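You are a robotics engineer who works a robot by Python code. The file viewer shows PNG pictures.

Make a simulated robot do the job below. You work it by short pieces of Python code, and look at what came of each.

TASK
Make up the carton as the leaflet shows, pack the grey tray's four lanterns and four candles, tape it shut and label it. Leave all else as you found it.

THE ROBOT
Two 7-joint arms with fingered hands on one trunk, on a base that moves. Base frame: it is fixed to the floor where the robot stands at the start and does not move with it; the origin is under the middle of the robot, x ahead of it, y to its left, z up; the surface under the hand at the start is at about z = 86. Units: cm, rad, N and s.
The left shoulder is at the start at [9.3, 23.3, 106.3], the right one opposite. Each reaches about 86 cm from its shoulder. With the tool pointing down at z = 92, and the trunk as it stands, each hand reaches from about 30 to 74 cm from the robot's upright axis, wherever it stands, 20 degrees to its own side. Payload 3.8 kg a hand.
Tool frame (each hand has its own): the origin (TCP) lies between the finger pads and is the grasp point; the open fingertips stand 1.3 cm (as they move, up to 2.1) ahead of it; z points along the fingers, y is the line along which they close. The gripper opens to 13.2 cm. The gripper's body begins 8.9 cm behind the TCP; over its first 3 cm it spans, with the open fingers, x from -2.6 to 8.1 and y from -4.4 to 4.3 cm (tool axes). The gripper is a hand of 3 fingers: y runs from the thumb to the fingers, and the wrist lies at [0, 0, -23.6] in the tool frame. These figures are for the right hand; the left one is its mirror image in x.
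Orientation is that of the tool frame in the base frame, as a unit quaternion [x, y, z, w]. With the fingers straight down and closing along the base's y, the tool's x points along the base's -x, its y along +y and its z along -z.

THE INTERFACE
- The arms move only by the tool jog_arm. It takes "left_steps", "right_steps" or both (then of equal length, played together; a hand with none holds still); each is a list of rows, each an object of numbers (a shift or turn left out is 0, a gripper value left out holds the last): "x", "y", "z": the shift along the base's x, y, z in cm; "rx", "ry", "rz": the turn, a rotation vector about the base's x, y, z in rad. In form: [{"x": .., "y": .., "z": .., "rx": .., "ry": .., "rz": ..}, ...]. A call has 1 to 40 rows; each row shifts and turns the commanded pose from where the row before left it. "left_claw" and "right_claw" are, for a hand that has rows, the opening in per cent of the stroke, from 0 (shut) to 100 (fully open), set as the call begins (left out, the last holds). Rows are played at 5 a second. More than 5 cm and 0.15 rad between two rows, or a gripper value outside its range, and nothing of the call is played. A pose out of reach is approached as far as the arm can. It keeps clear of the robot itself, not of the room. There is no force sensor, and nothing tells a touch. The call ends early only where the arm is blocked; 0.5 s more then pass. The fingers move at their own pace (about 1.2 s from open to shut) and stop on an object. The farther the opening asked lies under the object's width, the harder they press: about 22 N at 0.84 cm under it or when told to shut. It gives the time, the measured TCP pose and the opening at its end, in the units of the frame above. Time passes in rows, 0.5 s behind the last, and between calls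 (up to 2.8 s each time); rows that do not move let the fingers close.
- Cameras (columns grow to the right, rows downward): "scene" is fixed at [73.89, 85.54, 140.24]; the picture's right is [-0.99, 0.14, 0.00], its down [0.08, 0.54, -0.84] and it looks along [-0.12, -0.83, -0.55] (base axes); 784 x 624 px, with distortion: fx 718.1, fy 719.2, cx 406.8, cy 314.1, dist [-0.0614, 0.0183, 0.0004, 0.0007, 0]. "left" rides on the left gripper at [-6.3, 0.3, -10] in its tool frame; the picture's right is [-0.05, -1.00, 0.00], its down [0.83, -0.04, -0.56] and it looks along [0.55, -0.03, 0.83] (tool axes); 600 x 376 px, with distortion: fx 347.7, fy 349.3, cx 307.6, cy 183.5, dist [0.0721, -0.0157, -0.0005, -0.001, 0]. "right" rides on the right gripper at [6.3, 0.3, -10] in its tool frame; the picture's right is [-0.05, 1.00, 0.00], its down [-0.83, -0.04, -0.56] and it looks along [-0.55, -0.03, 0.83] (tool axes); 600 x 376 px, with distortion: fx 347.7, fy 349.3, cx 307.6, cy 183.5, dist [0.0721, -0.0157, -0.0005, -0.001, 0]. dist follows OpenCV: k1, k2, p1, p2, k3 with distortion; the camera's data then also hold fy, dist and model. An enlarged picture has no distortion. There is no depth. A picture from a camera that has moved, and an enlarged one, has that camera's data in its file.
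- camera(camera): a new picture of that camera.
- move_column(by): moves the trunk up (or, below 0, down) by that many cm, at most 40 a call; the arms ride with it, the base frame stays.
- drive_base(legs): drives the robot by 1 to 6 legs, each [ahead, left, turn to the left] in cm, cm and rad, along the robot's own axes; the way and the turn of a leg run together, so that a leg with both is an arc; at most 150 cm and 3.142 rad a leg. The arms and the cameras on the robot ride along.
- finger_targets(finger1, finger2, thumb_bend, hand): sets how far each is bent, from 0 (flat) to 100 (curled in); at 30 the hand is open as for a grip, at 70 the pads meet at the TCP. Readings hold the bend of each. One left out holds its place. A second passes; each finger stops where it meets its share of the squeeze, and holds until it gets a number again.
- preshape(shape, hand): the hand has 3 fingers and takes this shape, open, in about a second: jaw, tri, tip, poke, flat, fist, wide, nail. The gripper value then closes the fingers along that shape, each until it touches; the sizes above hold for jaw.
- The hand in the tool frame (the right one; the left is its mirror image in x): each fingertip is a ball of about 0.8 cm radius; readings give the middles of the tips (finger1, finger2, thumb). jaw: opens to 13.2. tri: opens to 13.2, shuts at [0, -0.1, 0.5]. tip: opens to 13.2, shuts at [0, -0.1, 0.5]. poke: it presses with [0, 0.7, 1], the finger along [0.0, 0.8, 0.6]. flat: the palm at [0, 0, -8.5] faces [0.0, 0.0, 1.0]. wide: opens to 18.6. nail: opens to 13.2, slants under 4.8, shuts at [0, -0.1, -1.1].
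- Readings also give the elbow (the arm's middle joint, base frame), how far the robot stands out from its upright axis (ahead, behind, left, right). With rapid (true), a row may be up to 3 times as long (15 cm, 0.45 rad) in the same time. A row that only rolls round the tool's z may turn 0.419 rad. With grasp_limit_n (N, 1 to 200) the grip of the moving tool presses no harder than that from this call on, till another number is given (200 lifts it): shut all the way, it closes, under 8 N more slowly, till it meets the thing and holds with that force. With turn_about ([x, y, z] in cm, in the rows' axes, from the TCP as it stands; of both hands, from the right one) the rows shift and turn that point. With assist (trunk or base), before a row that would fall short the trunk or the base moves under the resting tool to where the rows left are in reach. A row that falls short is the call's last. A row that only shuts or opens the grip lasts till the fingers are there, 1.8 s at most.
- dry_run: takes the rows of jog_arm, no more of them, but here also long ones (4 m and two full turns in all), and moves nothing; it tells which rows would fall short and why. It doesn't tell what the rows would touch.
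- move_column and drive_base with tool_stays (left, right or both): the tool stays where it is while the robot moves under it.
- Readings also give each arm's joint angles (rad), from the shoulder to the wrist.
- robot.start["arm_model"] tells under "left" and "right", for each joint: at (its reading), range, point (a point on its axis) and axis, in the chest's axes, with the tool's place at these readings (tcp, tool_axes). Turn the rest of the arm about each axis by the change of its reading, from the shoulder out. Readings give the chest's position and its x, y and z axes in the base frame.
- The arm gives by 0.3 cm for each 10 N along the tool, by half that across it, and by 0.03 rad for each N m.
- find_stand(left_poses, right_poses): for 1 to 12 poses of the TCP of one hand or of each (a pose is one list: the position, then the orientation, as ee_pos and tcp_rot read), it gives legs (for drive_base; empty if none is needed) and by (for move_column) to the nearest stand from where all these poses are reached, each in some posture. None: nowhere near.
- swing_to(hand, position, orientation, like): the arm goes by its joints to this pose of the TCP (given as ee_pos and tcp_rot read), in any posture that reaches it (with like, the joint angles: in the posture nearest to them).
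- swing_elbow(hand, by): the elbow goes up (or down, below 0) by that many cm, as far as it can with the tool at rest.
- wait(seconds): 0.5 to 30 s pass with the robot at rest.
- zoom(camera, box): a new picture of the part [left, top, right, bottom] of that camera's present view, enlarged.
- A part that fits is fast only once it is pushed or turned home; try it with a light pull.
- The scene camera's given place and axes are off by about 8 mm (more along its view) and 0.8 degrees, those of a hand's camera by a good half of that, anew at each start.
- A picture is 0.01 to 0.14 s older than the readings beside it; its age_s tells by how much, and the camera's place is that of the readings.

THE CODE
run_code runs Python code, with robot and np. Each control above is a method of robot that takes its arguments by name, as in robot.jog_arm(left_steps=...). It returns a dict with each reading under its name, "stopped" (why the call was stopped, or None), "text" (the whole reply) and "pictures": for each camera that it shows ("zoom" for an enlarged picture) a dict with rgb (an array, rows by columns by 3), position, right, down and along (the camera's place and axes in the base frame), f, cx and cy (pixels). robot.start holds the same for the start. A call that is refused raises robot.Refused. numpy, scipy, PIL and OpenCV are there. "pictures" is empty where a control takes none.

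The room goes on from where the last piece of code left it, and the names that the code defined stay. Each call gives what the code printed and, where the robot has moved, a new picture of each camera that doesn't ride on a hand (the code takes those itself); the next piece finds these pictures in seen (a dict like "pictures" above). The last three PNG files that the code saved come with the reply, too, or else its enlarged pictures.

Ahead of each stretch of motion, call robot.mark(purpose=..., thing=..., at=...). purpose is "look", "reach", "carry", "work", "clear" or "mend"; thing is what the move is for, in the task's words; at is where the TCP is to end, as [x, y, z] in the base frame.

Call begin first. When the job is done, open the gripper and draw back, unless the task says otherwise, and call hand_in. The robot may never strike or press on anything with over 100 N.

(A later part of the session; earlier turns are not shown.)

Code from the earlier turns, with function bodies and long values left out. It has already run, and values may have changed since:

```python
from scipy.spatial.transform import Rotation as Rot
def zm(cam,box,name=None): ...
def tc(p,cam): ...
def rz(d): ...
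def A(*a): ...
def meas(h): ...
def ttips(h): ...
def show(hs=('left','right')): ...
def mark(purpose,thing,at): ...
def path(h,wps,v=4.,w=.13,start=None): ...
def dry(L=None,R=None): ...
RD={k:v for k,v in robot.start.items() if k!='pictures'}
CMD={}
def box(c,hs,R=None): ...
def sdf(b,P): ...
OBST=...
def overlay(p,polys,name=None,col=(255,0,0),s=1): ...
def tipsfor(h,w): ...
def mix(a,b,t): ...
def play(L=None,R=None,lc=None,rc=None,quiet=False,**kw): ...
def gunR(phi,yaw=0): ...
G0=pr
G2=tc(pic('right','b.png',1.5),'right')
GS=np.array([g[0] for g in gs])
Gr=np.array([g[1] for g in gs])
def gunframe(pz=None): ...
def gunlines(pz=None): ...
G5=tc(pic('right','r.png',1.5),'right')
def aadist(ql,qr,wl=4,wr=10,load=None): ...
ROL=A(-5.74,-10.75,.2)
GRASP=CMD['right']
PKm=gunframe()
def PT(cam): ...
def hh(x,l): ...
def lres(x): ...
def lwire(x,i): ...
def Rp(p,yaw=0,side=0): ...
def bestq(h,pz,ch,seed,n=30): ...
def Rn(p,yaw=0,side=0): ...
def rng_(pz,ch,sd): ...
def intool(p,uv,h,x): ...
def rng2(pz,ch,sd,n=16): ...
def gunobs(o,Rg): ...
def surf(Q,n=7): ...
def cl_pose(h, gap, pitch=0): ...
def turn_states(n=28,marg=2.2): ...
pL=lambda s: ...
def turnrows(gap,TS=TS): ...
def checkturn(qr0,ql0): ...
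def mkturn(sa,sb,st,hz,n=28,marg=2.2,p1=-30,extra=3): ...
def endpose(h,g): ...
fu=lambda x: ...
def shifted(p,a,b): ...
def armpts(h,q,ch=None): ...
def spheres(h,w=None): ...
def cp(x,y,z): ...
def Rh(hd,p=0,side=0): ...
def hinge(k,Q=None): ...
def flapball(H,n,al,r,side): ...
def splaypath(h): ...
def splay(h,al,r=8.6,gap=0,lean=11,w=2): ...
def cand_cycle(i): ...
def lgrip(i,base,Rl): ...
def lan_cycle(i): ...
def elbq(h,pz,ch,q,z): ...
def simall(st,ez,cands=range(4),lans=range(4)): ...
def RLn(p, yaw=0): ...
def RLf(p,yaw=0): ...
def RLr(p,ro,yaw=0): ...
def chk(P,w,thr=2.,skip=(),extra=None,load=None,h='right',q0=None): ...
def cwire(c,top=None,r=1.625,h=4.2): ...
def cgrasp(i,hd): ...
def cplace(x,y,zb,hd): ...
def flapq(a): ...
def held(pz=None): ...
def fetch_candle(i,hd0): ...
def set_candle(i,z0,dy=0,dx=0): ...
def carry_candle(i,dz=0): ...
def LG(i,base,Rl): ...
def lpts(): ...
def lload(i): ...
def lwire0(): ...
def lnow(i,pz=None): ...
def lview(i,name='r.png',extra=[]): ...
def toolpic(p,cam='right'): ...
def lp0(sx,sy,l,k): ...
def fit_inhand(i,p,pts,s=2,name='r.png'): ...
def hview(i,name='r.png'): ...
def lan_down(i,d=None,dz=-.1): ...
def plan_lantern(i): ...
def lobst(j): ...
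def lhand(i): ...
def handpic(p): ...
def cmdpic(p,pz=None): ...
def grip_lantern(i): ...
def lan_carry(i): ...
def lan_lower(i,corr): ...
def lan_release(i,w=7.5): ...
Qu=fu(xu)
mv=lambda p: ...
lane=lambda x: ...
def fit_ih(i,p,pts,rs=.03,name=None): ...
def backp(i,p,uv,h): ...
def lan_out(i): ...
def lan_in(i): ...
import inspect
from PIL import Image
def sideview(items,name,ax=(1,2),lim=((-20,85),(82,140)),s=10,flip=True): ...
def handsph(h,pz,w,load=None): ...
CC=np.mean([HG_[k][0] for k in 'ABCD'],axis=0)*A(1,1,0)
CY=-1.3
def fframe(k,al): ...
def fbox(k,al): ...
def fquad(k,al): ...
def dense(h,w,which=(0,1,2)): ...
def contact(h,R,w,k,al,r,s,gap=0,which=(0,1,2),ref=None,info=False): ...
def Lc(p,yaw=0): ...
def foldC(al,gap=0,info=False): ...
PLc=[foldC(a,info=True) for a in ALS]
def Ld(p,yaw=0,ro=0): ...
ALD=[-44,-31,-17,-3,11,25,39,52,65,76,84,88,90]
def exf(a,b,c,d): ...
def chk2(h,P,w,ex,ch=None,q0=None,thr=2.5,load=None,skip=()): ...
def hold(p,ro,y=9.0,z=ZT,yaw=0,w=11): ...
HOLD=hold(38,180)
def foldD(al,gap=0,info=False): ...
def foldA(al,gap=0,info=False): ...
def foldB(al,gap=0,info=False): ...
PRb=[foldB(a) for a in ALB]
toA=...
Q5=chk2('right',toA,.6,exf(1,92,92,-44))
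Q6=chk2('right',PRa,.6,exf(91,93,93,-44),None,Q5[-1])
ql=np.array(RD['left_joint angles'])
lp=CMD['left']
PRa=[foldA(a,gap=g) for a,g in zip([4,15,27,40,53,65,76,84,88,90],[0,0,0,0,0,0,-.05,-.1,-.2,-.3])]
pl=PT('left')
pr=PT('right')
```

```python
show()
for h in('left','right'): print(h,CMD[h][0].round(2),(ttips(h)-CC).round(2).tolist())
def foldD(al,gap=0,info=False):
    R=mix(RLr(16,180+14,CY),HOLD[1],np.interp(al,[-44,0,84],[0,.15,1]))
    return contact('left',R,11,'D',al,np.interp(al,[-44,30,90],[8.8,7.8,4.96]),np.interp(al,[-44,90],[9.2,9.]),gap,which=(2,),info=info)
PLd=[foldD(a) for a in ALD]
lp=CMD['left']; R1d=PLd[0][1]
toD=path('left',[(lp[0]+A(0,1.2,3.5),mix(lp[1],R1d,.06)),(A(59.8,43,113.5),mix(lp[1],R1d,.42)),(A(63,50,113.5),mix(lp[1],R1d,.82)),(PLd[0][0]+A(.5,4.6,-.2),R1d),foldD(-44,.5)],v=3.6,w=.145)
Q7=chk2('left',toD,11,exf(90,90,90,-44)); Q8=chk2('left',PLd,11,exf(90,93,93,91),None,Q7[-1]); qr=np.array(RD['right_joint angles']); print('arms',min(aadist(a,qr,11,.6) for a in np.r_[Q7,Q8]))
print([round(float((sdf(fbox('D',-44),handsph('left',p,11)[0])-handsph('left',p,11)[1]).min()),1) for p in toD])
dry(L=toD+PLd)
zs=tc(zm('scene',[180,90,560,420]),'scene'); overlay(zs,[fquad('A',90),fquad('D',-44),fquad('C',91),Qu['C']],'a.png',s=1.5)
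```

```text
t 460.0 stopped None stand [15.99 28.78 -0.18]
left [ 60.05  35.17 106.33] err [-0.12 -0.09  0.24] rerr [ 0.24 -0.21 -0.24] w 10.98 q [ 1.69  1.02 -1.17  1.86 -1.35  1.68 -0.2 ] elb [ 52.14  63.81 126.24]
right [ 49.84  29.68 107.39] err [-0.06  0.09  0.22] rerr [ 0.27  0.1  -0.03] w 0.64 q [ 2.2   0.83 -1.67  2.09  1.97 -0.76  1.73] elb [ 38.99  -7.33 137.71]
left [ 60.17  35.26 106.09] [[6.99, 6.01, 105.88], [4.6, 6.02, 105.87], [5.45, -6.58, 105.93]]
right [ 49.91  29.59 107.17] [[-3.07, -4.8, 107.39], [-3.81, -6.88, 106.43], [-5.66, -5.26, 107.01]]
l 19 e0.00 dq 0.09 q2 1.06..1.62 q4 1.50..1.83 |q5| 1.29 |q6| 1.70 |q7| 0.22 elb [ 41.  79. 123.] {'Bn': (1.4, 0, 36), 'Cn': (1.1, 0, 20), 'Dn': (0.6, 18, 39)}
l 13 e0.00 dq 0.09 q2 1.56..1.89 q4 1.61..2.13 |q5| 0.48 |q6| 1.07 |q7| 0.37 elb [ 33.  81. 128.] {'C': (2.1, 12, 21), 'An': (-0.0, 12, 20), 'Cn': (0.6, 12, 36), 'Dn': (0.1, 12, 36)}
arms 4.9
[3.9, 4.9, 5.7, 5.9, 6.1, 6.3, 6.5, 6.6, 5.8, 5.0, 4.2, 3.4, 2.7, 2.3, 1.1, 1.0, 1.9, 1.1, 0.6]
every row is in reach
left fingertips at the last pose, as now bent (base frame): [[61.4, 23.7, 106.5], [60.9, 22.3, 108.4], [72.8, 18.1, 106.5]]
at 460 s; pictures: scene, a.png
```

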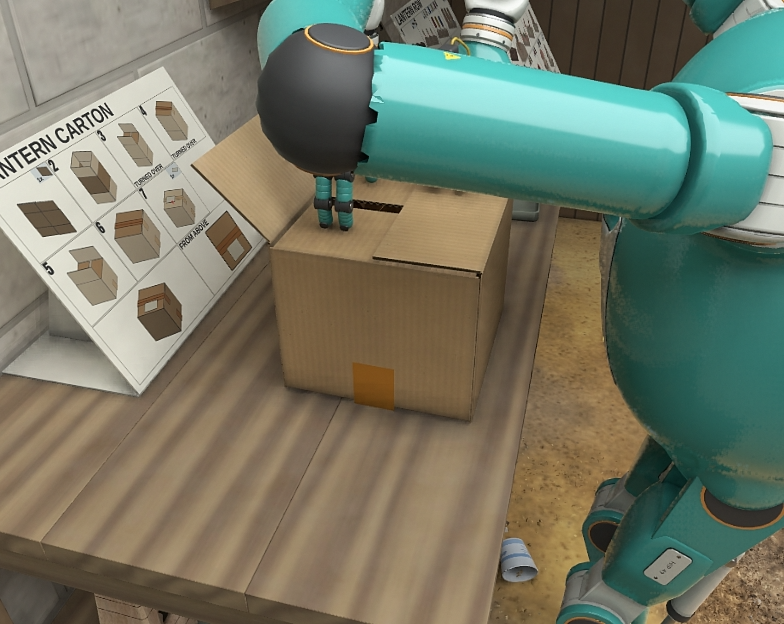

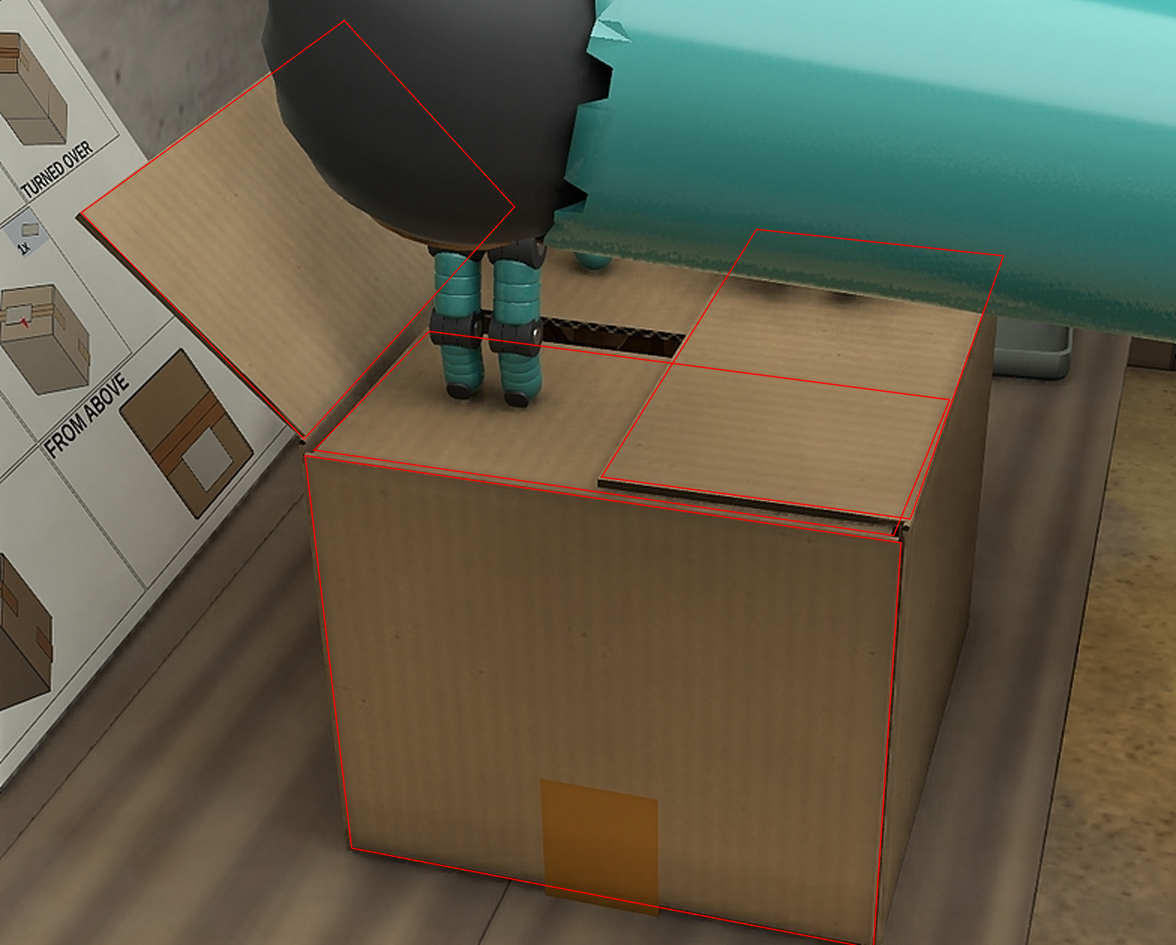

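```python
toD=path('left',[(lp[0]+A(0,1.2,3.5),mix(lp[1],R1d,.06)),(A(59.5,43.5,113.5),mix(lp[1],R1d,.42)),(A(62.6,50.6,113.5),mix(lp[1],R1d,.82)),(PLd[0][0]+A(.7,5.2,-.3),R1d),foldD(-44,.5)],v=3.6,w=.145)
print([round(float((sdf(fbox('D',-44),handsph('left',p,11)[0])-handsph('left',p,11)[1]).min()),1) for p in toD])
Q7=chk2('left',toD,11,exf(90,90,90,-44))
rp=CMD['right']
mark('reach','far long flap',toD[-1][0])
ok=play(L=toD,R=[(rp[0]-A(0,0,.14*min(i+1,2)),rp[1]) for i in range(len(toD))])
for h in('left','right'): print(h,(ttips(h)-CC).round(2).tolist())
pl=PT('left'); overlay(pl,[fquad('C',90),fquad('B',90),fquad('A',90),fquad('D',-44)],'l.png',s=2); pr=PT('right'); overlay(cmdpic(pr),[fquad('B',90),fquad('C',90),fquad('A',90),fquad('D',-44)],'r.png',s=2)
```

```text
[3.9, 4.9, 5.7, 6.0, 6.3, 6.5, 6.7, 6.9, 6.1, 5.3, 4.5, 3.7, 3.0, 2.9, 1.7, 1.6, 2.5, 1.3, 0.6]
l 19 e0.00 dq 0.09 q2 1.06..1.64 q4 1.48..1.83 |q5| 1.29 |q6| 1.70 |q7| 0.22 elb [ 41.  79. 123.] {'Bn': (1.4, 0, 36), 'Cn': (1.1, 0, 20), 'Dn': (0.6, 18, 39)}
t 464.4 stopped None stand [15.99 28.78 -0.18]
left [ 67.16  44.29 111.95] err [-0.13  0.04  0.04] rerr [ 0.15 -0.18 -0.29] w 11.02 q [ 1.12  1.53 -1.06  1.59 -0.15  1.08  0.24] elb [ 40.45  78.64 121.9 ]
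right [ 49.88  29.67 107.35] err [-0.03  0.08  0.46] rerr [0.41 0.09 0.09] w 0.64 q [ 2.19  0.83 -1.67  2.09  1.96 -0.75  1.72] elb [ 38.42  -7.53 138.09]
left [[6.31, 8.5, 112.14], [6.92, 7.84, 114.36], [18.87, 8.76, 110.39]]
right [[-3.04, -4.81, 107.35], [-3.78, -6.89, 106.39], [-5.63, -5.27, 106.97]]
at 464 s; pictures: scene, l.png, r.png
```

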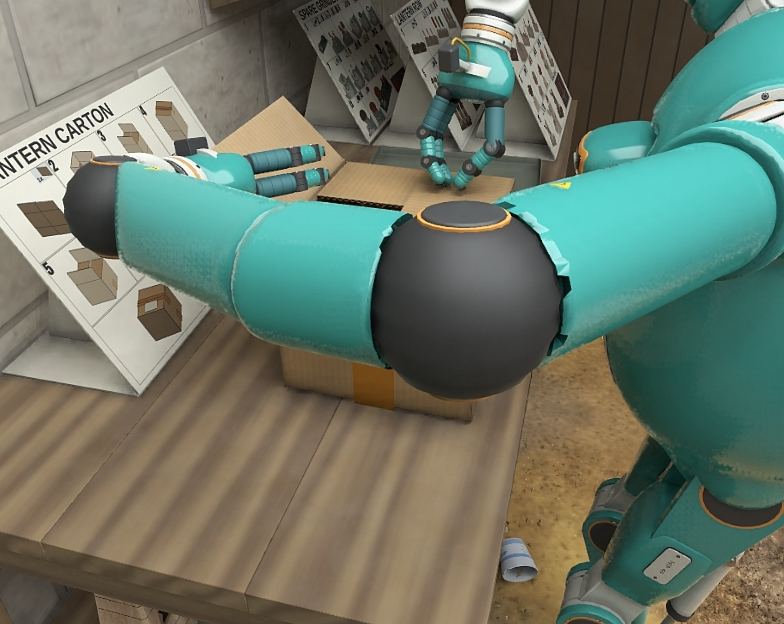

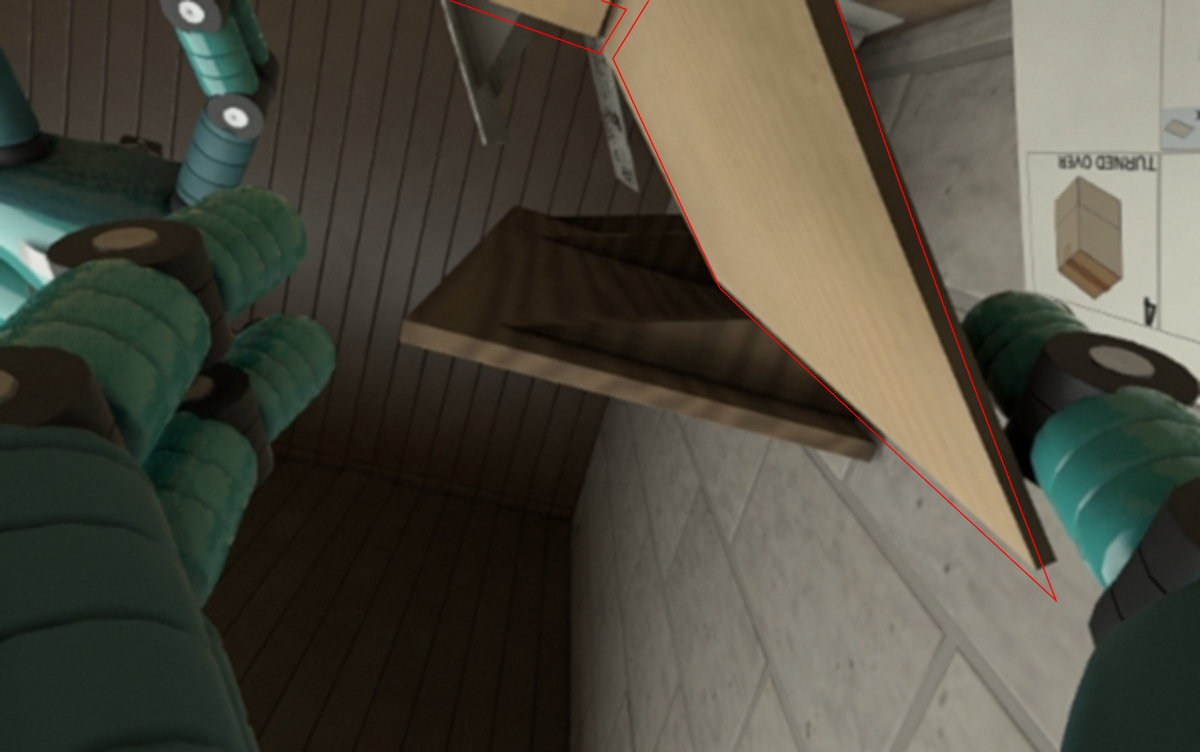

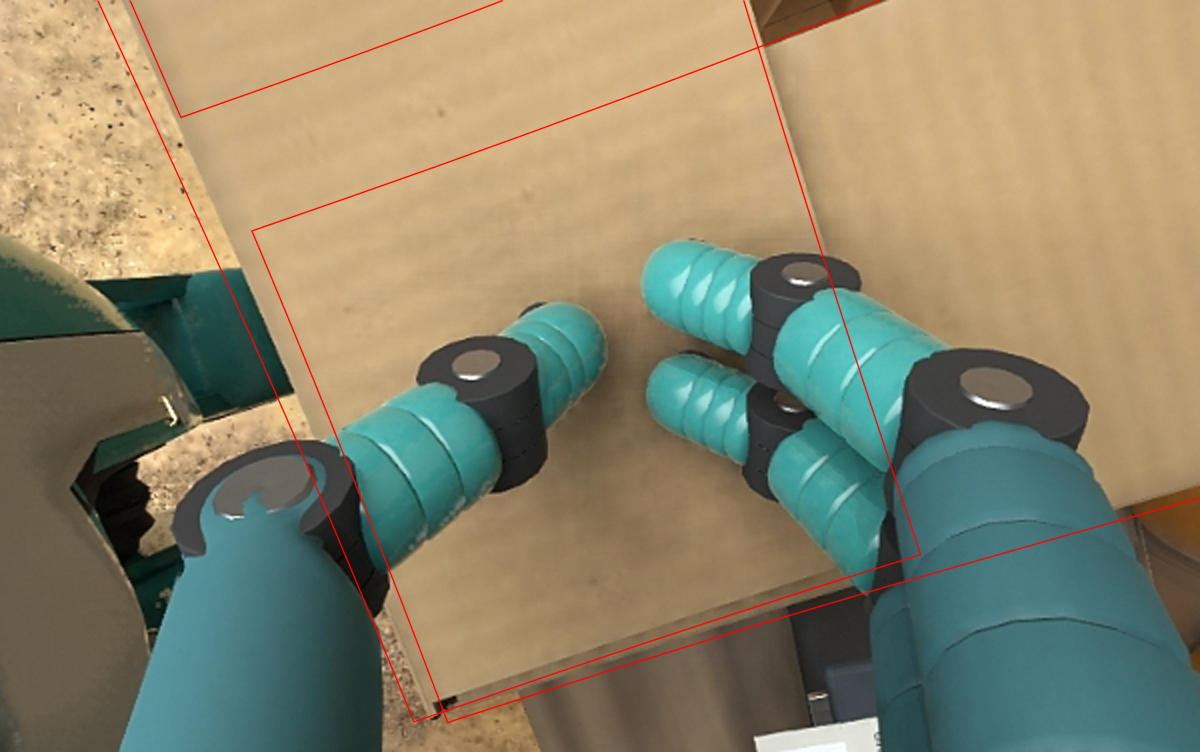

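```python
X,r=handsph('right',meas('right'),.6)
cl=[round(float((sdf(fbox('D',a),X)-r).min()),2) for a in range(30,91,5)]; print(cl)
PLd=[foldD(a,gap=g) for a,g in zip([-40,-29,-16,-3,11,25,39,52,65,76,84,88,90],[0]*10+[-.05,-.15,-.3])]
print((PLd[-1][0]+PLd[-1][1].apply(tipsfor('left',11))-CC).round(2))
if min(cl)>.7:
    mark('work','far long flap',PLd[-1][0])
    ok=play(L=PLd)
    for h in('left','right'): print(h,(ttips(h)-CC).round(2).tolist())
    pl=PT('left'); overlay(pl,[fquad('A',90),fquad('D',90),Qu['C']],'l.png',s=2); pr=PT('right'); overlay(cmdpic(pr),[fquad('A',90),fquad('D',90)],'r.png',s=2)
```

```text
[5.39, 4.43, 3.5, 2.61, 1.83, 1.29, 1.16, 1.2, 1.27, 1.43, 1.71, 2.04, 2.62]
[[ -6.31   9.67 106.19]
 [ -6.19   8.18 108.07]
 [  6.43   8.7  106.19]]
t 467.4 stopped None stand [15.98 28.77 -0.18]
left [ 54.19  44.57 107.14] err [-0.3  -0.02  0.19] rerr [-0.1  -1.08 -0.18] w 10.89 q [ 1.06  1.84 -1.02  2.13 -0.49  0.9   0.36] elb [ 32.64  81.68 127.68]
left [[-6.59, 9.68, 106.28], [-6.46, 8.2, 108.15], [5.98, 8.63, 106.44]]
right [[-3.06, -4.81, 107.36], [-3.67, -6.93, 106.36], [-5.65, -5.27, 106.98]]
at 467 s; pictures: scene, l.png, r.png
```

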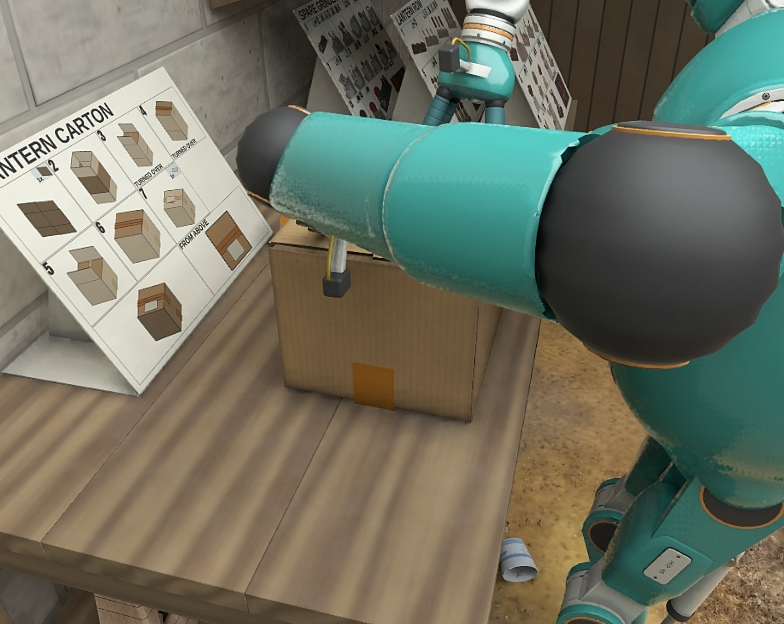

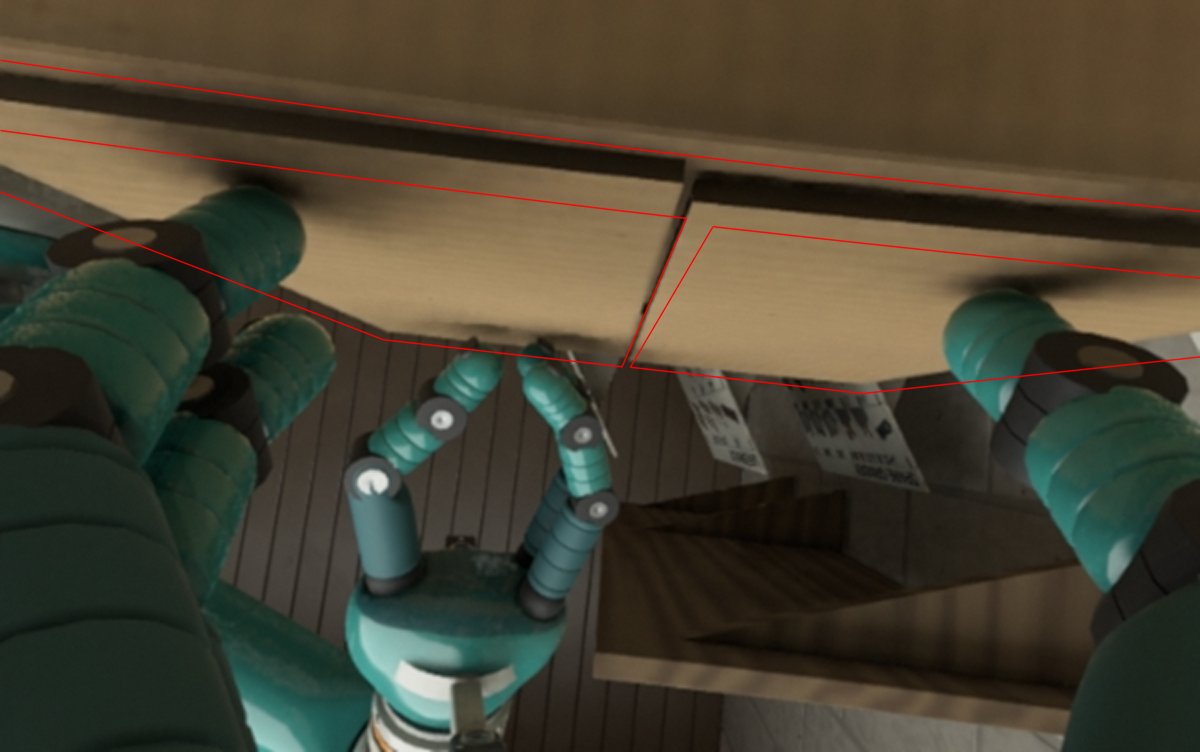

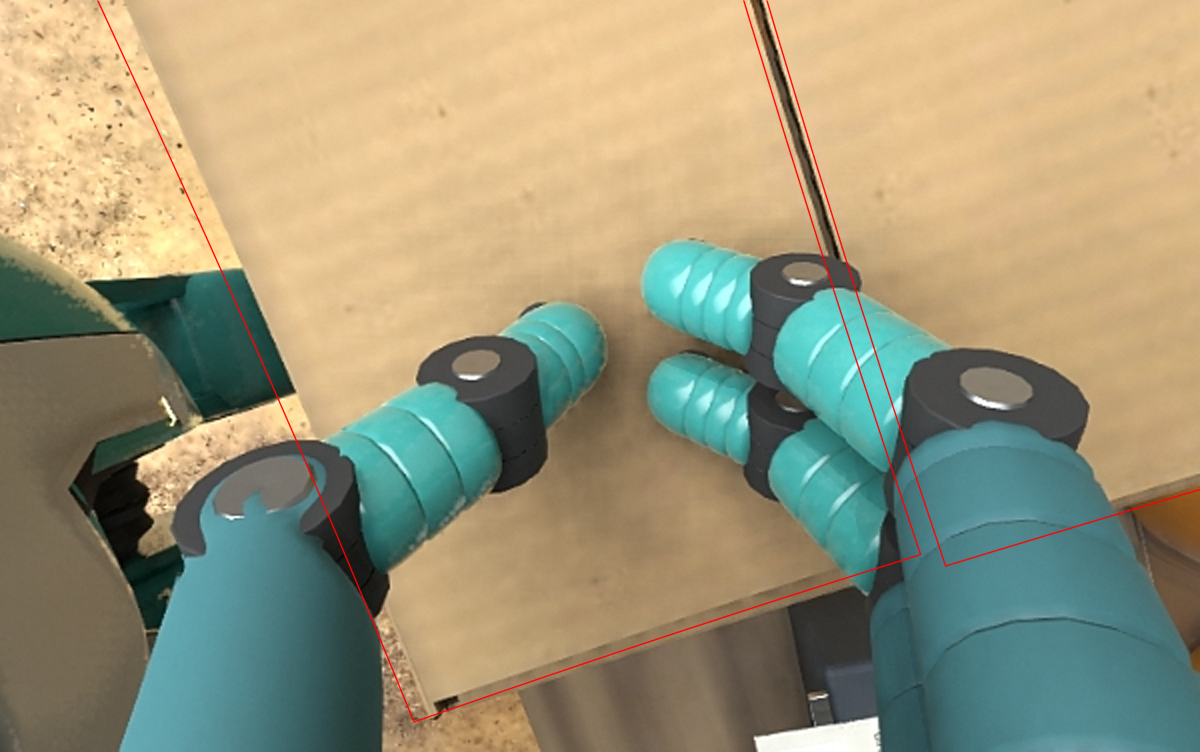

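```python
CC0=A(55.79,48.6,0); CY0=-4.146
def ispose(v): return isinstance(v,tuple) and len(v)==2 and isinstance(v[1],Rot)
for n,v in list(globals().items()):
    if isinstance(v,list) and len(v)>1 and all(ispose(a) for a in v):
        out=[]
        for pz in v:
            o,Rg=gunframe(pz); zz=Rg.apply([0,0,1])
            if zz[0]<-.97:
                a=rz(-CY0).apply(o+Rg.apply(ROL)-CC0); y=Rg.apply([0,1,0]); out.append((round(float(a[0]),1),round(float(a[1]),2),round(float(a[2]),2),round(float(np.degrees(np.arctan2(y[2],y[1]))))))
        if len(out)>1: print(n,out)
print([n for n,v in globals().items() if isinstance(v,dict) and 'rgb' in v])
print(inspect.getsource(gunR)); print(GS.round(1).tolist(),Gr)
```

```text
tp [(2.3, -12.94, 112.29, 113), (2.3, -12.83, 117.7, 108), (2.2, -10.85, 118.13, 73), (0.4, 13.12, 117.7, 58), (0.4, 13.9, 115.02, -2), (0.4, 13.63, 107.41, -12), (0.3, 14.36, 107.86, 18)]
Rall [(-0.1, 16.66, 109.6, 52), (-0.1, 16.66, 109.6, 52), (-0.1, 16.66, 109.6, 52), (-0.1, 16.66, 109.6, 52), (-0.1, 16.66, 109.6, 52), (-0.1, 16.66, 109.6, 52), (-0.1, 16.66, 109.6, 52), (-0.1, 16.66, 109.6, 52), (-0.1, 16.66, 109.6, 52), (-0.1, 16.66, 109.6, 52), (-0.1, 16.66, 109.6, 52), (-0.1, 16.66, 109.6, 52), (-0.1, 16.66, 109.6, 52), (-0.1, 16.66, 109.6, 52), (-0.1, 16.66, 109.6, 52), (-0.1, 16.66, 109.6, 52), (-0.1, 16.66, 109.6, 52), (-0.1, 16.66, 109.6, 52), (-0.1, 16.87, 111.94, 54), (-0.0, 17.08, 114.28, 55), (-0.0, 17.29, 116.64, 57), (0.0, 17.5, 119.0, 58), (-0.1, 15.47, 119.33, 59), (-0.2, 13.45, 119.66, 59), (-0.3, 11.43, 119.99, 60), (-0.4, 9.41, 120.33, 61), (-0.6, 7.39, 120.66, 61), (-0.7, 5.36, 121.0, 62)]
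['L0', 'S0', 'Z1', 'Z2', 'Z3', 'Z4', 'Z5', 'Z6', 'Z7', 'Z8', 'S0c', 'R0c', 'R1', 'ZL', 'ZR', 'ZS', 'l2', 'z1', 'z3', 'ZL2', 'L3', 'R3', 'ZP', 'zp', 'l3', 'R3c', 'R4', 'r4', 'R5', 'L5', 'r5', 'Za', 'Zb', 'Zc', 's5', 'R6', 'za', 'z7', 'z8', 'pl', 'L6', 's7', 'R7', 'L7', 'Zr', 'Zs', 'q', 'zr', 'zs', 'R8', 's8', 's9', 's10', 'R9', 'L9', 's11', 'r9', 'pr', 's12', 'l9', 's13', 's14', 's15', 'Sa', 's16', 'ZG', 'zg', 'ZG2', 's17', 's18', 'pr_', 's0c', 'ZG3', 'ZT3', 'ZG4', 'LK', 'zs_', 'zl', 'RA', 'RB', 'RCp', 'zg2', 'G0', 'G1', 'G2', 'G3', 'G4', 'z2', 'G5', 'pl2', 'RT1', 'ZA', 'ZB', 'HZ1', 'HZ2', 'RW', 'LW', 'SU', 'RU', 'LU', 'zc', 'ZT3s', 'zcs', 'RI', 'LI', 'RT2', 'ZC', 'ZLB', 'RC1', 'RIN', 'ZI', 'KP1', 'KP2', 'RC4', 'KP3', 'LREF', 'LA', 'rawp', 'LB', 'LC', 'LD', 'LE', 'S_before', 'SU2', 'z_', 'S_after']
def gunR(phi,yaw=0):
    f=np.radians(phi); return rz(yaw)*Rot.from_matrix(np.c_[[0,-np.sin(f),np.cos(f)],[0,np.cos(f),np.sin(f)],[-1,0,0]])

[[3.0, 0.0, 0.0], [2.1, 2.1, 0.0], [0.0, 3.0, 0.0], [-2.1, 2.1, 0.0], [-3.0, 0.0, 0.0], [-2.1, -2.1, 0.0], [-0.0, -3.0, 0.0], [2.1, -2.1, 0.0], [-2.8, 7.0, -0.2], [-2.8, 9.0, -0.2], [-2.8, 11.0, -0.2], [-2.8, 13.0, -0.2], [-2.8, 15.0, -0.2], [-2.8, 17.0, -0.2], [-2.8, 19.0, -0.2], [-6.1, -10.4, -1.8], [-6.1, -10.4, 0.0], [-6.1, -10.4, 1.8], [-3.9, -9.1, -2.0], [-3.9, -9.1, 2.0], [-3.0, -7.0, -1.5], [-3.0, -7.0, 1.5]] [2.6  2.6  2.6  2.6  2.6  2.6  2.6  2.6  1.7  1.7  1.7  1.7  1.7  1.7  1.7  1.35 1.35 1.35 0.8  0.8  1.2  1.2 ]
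at 467 s; pictures: none, as the robot has not moved
```

```python
CY=-1.0
exC={'carton':box(CC+A(0,0,95.8),A(11.45,12.45,9.9),rz(CY))}
rp=CMD['right']
toG=path('right',[(rp[0]+A(.5,-1.5,3.5),rp[1]),(A(59,21,111.5),mix(rp[1],GRASP[1],.45)),(A(69,15.3,106),mix(rp[1],GRASP[1],.85)),(GRASP[0]+A(-.3,.1,10.5),GRASP[1])],v=4,w=.13)
dnG=path('right',[(GRASP[0]+A(0,0,5),GRASP[1]),GRASP],start=toG[-1],v=2.6)
Q1=chk2('right',toG,12.3,exC,thr=3); Q2=chk2('right',dnG,12.3,exC,None,Q1[-1],thr=3)
ql=np.array(RD['left_joint angles']); print('arms',min(aadist(ql,b,11,12.3) for b in Q1))
dry(R=toG+dnG)
print(PKm)
```

```text
r 11 e0.00 dq 0.20 q2 0.44..0.90 q4 0.86..2.05 |q5| 2.14 |q6| 1.38 |q7| 1.63 elb [ 46.   1. 126.] {'carton': (2.9, 0, 28)}
r 5 e0.00 dq 0.04 q2 0.35..0.43 q4 0.78..0.85 |q5| 1.96 |q6| 1.34 |q7| 0.42 elb [ 46.   2. 120.] {'table': (1.1, 4, 36), 'printer': (2.5, 2, 36), 'leaflet': (1.9, 4, 28), 'gunroll': (-0.2, 4, 23)}
arms 12.3
every row is in reach
right fingertips at the last pose, as now bent (base frame): [[74.9, -14.0, 88.2], [74.4, -16.3, 88.4], [72.3, -14.6, 88.3]]
(array([73.7 , 13.89, 89.27]), Rotation.from_matrix(array([[ 1., -0.,  0.],
                            [ 0.,  1.,  0.],
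                            [-0., -0.,  1.]])))
at 467 s; pictures: scene
```

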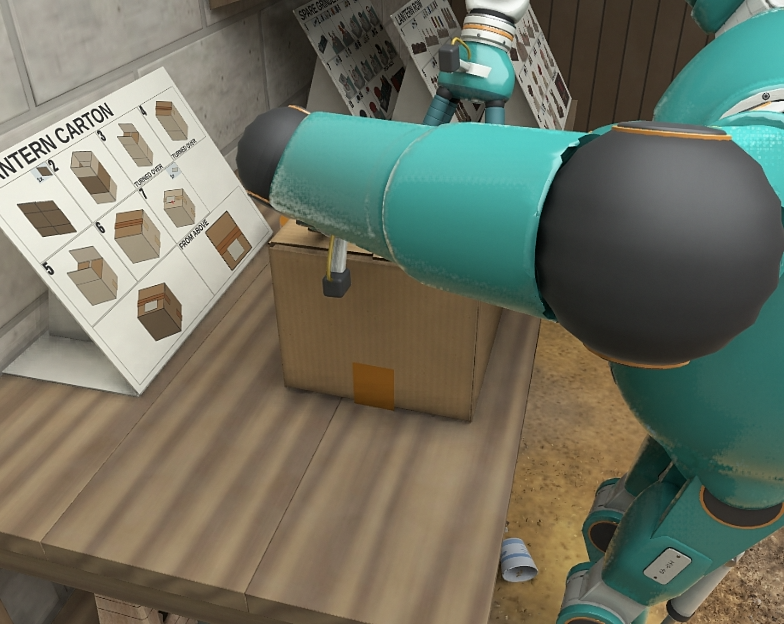

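```python
lp=CMD['left']
mark('reach','tape gun',GRASP[0])
ok=play(L=[(lp[0]-A(0,0,.12*min(i+1,2)),lp[1]) for i in range(len(toG))],R=toG,rc=93)
print('left',(ttips('left')-CC).round(2).tolist())
pl=PT('left'); overlay(pl,[fquad('A',90),fquad('D',90),Qu['C']],'l.png',s=2); GA=PT('right'); overlay(cmdpic(GA),gunlines(GRASP),'r.png',s=2)
```

```text
t 470.1 stopped None stand [15.99 28.78 -0.18]
left [ 54.35  44.58 107.2 ] err [-0.14 -0.01  0.49] rerr [-0.19 -0.58 -0.24] w 11.14 q [ 1.06  1.84 -1.01  2.13 -0.48  0.9   0.36] elb [ 32.77  81.43 127.35]
right [73.17 13.85 99.5 ] err [-0.31 -0.12  0.35] rerr [-0.14  0.21 -0.16] w 12.22 q [ 1.9   0.46 -1.72  0.9   1.99 -1.36  0.44] elb [ 45.77   0.28 126.82]
left [[-6.51, 9.64, 106.42], [-6.29, 8.23, 108.27], [6.36, 8.76, 106.56]]
at 470 s; pictures: scene, l.png, r.png
```

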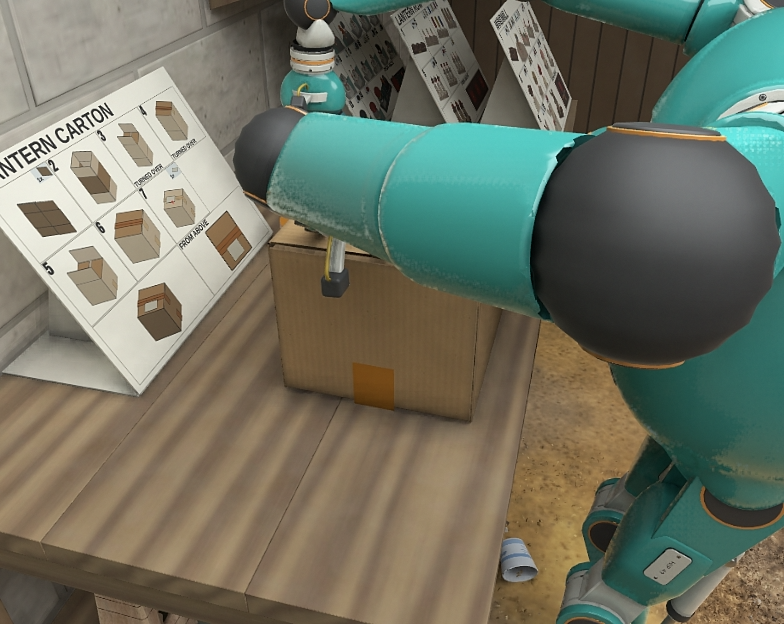

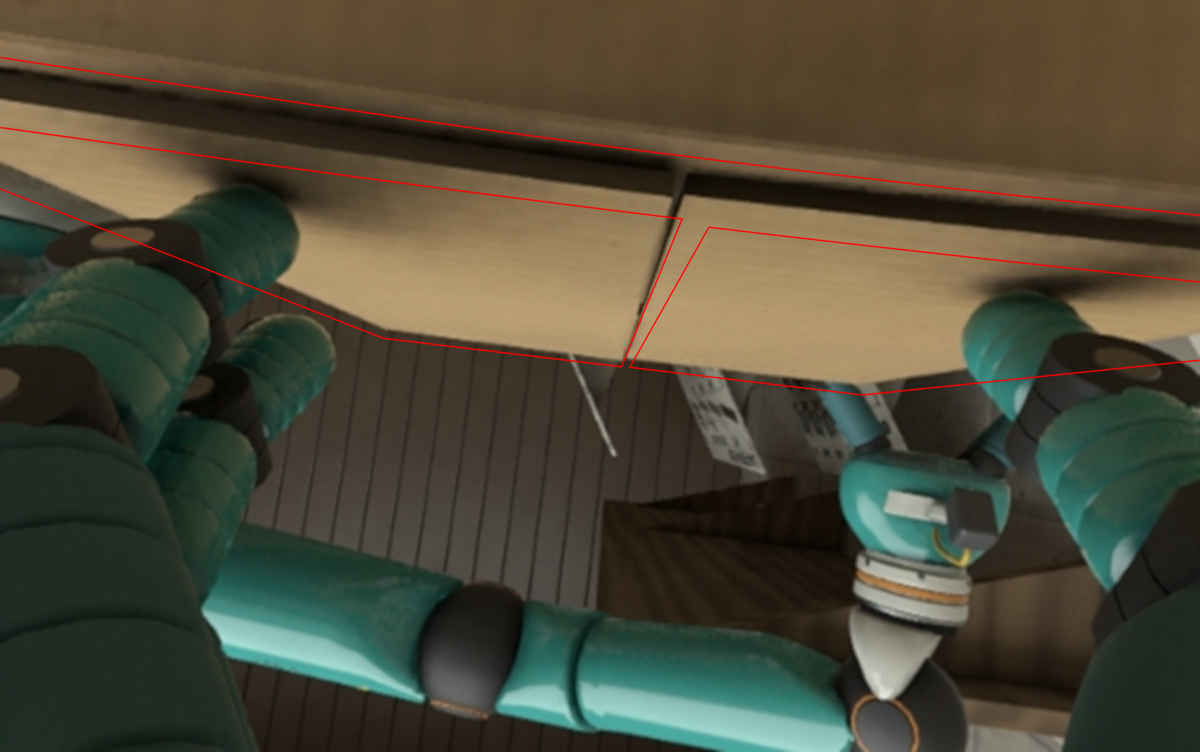

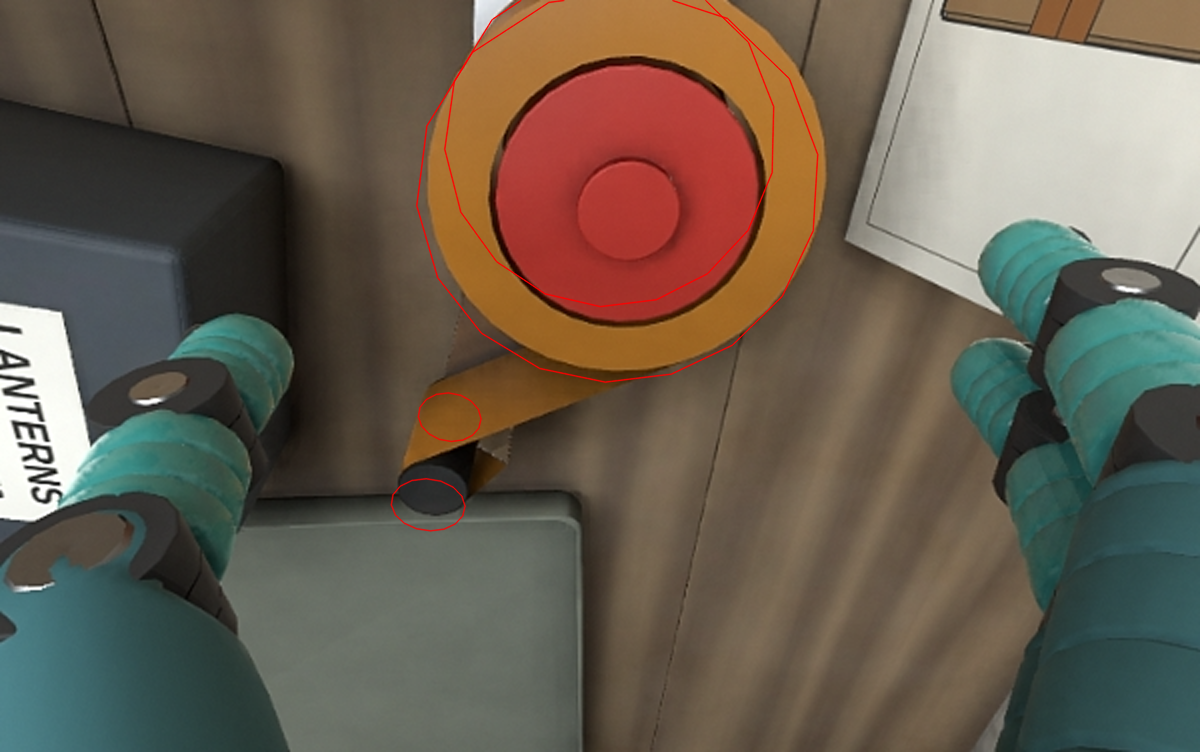

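```python
G2_=(GRASP[0]+A(.12,.15,-.1),GRASP[1])
dnG=[(G2_[0]+A(0,0,z),G2_[1]) for z in(7.5,4.6,2.2,.7,0)]
ok=play(R=dnG)
GB=PT('right'); overlay(cmdpic(GB),gunlines(GRASP),'r.png',s=2)
for n in['G0','G1','G2','G3','G4','G5','RA','RB']:
    p=globals()[n]; print(n,p['rgb'].shape,np.round(p['position'],1),np.round(p['along'],2))
```

```text
t 471.5 stopped None stand [15.99 28.78 -0.18]
right [73.71 14.15 88.8 ] err [-0.18  0.14  0.25] rerr [-0.09  0.06 -0.25] w 12.22 q [ 1.74  0.36 -1.77  0.81  1.93 -1.22  0.41] elb [ 46.75   1.57 120.32]
G0 (376, 600, 3) [87.3 -8.3 99. ] [ 0.09 -0.55 -0.83]
G1 (376, 600, 3) [87.2 -8.3 99. ] [ 0.09 -0.55 -0.83]
G2 (376, 600, 3) [ 87.3  -7.6 101. ] [ 0.09 -0.55 -0.83]
G3 (376, 600, 3) [ 69.3  18.8 108.4] [ 0.61 -0.27 -0.75]
G4 (376, 600, 3) [ 48.5  21.  124.1] [ 0.82  0.16 -0.55]
G5 (376, 600, 3) [ 48.7  23.5 124.1] [ 0.82  0.17 -0.55]
RA (376, 600, 3) [ 53.2  27.8 112.2] [ 0.39 -0.55 -0.73]
RB (376, 600, 3) [ 67.4  27.4 112.2] [ 0.4  -0.55 -0.73]
at 471 s; pictures: scene, r.png
```

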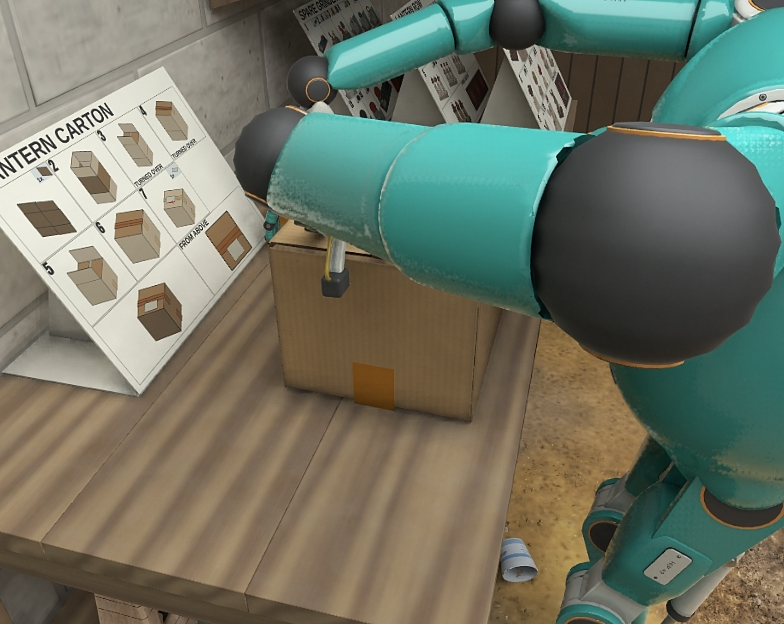

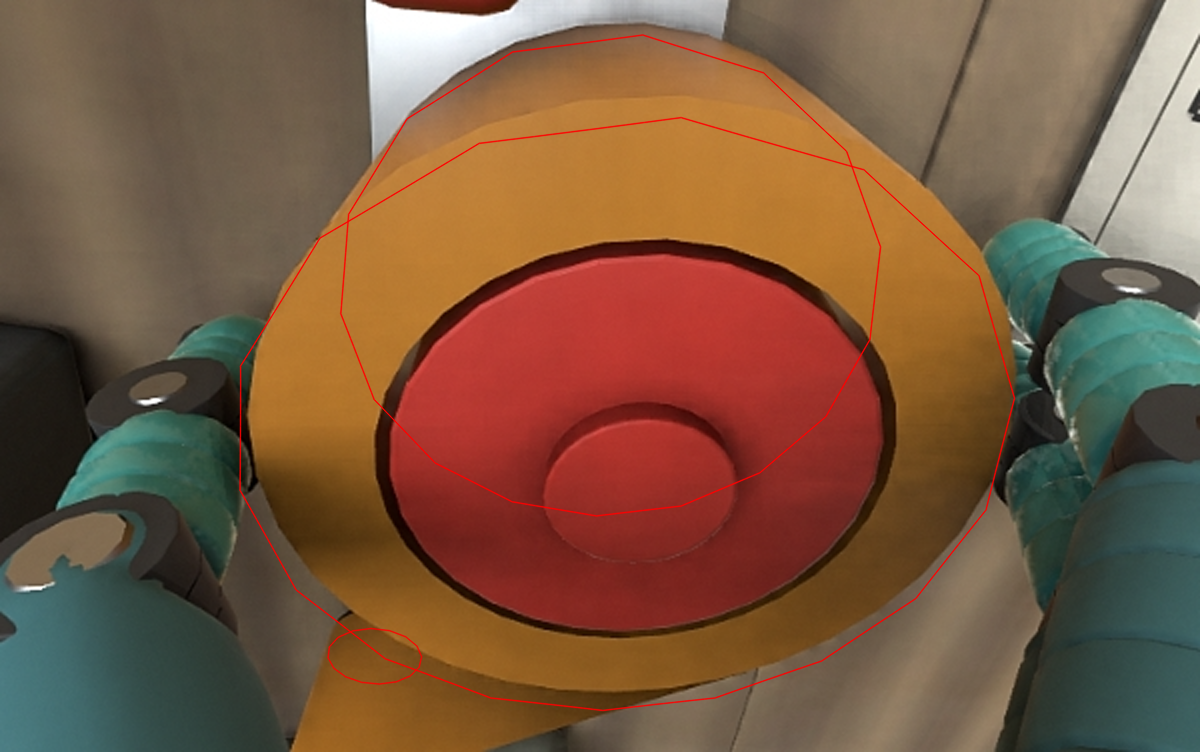

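```python
def montage(ps,name,cols=2):
    ims=[Image.fromarray(p['rgb']) for p in ps]; w,h=ims[0].size; M=Image.new('RGB',(w*cols,h*((len(ims)+cols-1)//cols)))
    for i,m in enumerate(ims): M.paste(m,((i%cols)*w,(i//cols)*h))
    M.save(name)
montage([G0,GB,G2,G5],'a.png')
```

```text
at 471 s; pictures: a.png
```

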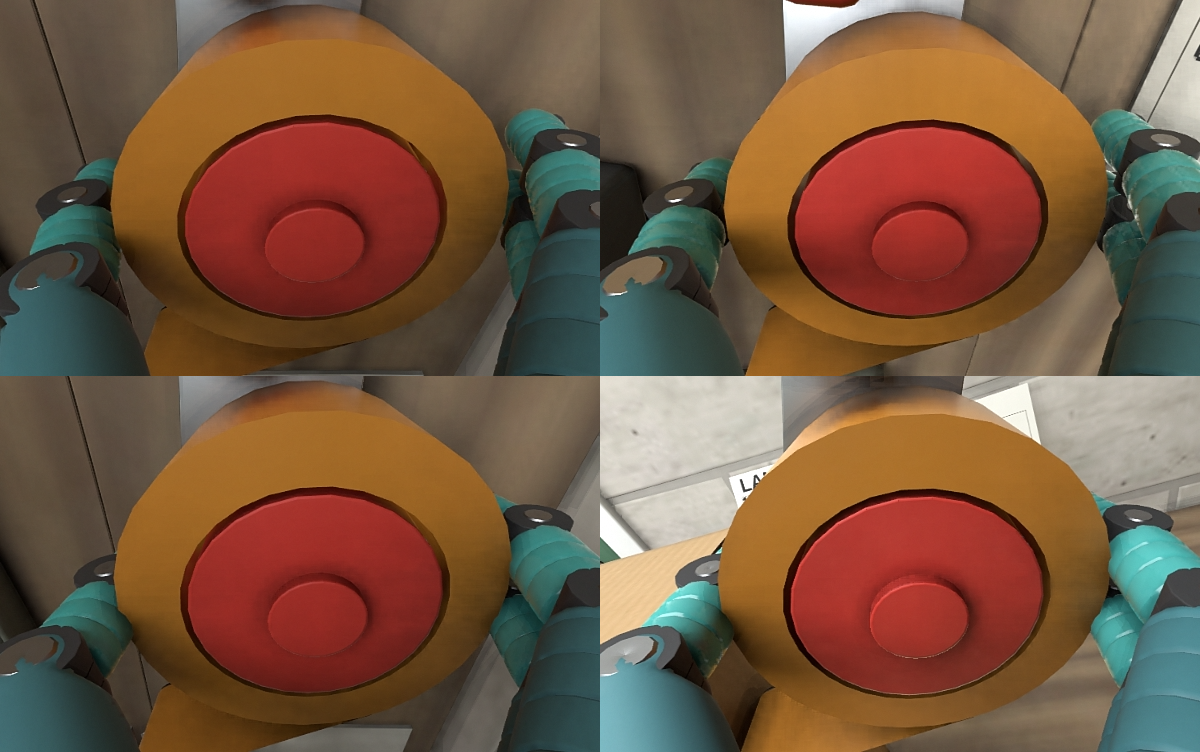

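```python
ok=play(R=[(G2_[0]+A(0,0,-.15),G2_[1])],rc=0,grasp_limit_n=200)
GC=PT('right'); montage([G2,GC],'a.png')
for k in('gunroll','gunhandle','gunroller'): OBST.pop(k,None)
print(meas('right')[1].inv().apply(ttips('right')-meas('right')[0]).round(2).tolist())
```

```text
t 472.2 stopped None stand [15.99 28.78 -0.18]
right [73.84 13.92 88.53] err [-0.06 -0.09  0.13] rerr [-0.09  0.06 -0.25] w 11.16 q [ 1.73  0.36 -1.77  0.8   1.93 -1.22  0.41] elb [ 46.75   1.67 120.24]
[[1.18, 6.17, 0.59], [-1.22, 6.23, 0.44], [0.04, -6.3, 0.43]]
at 472 s; pictures: scene, a.png
```

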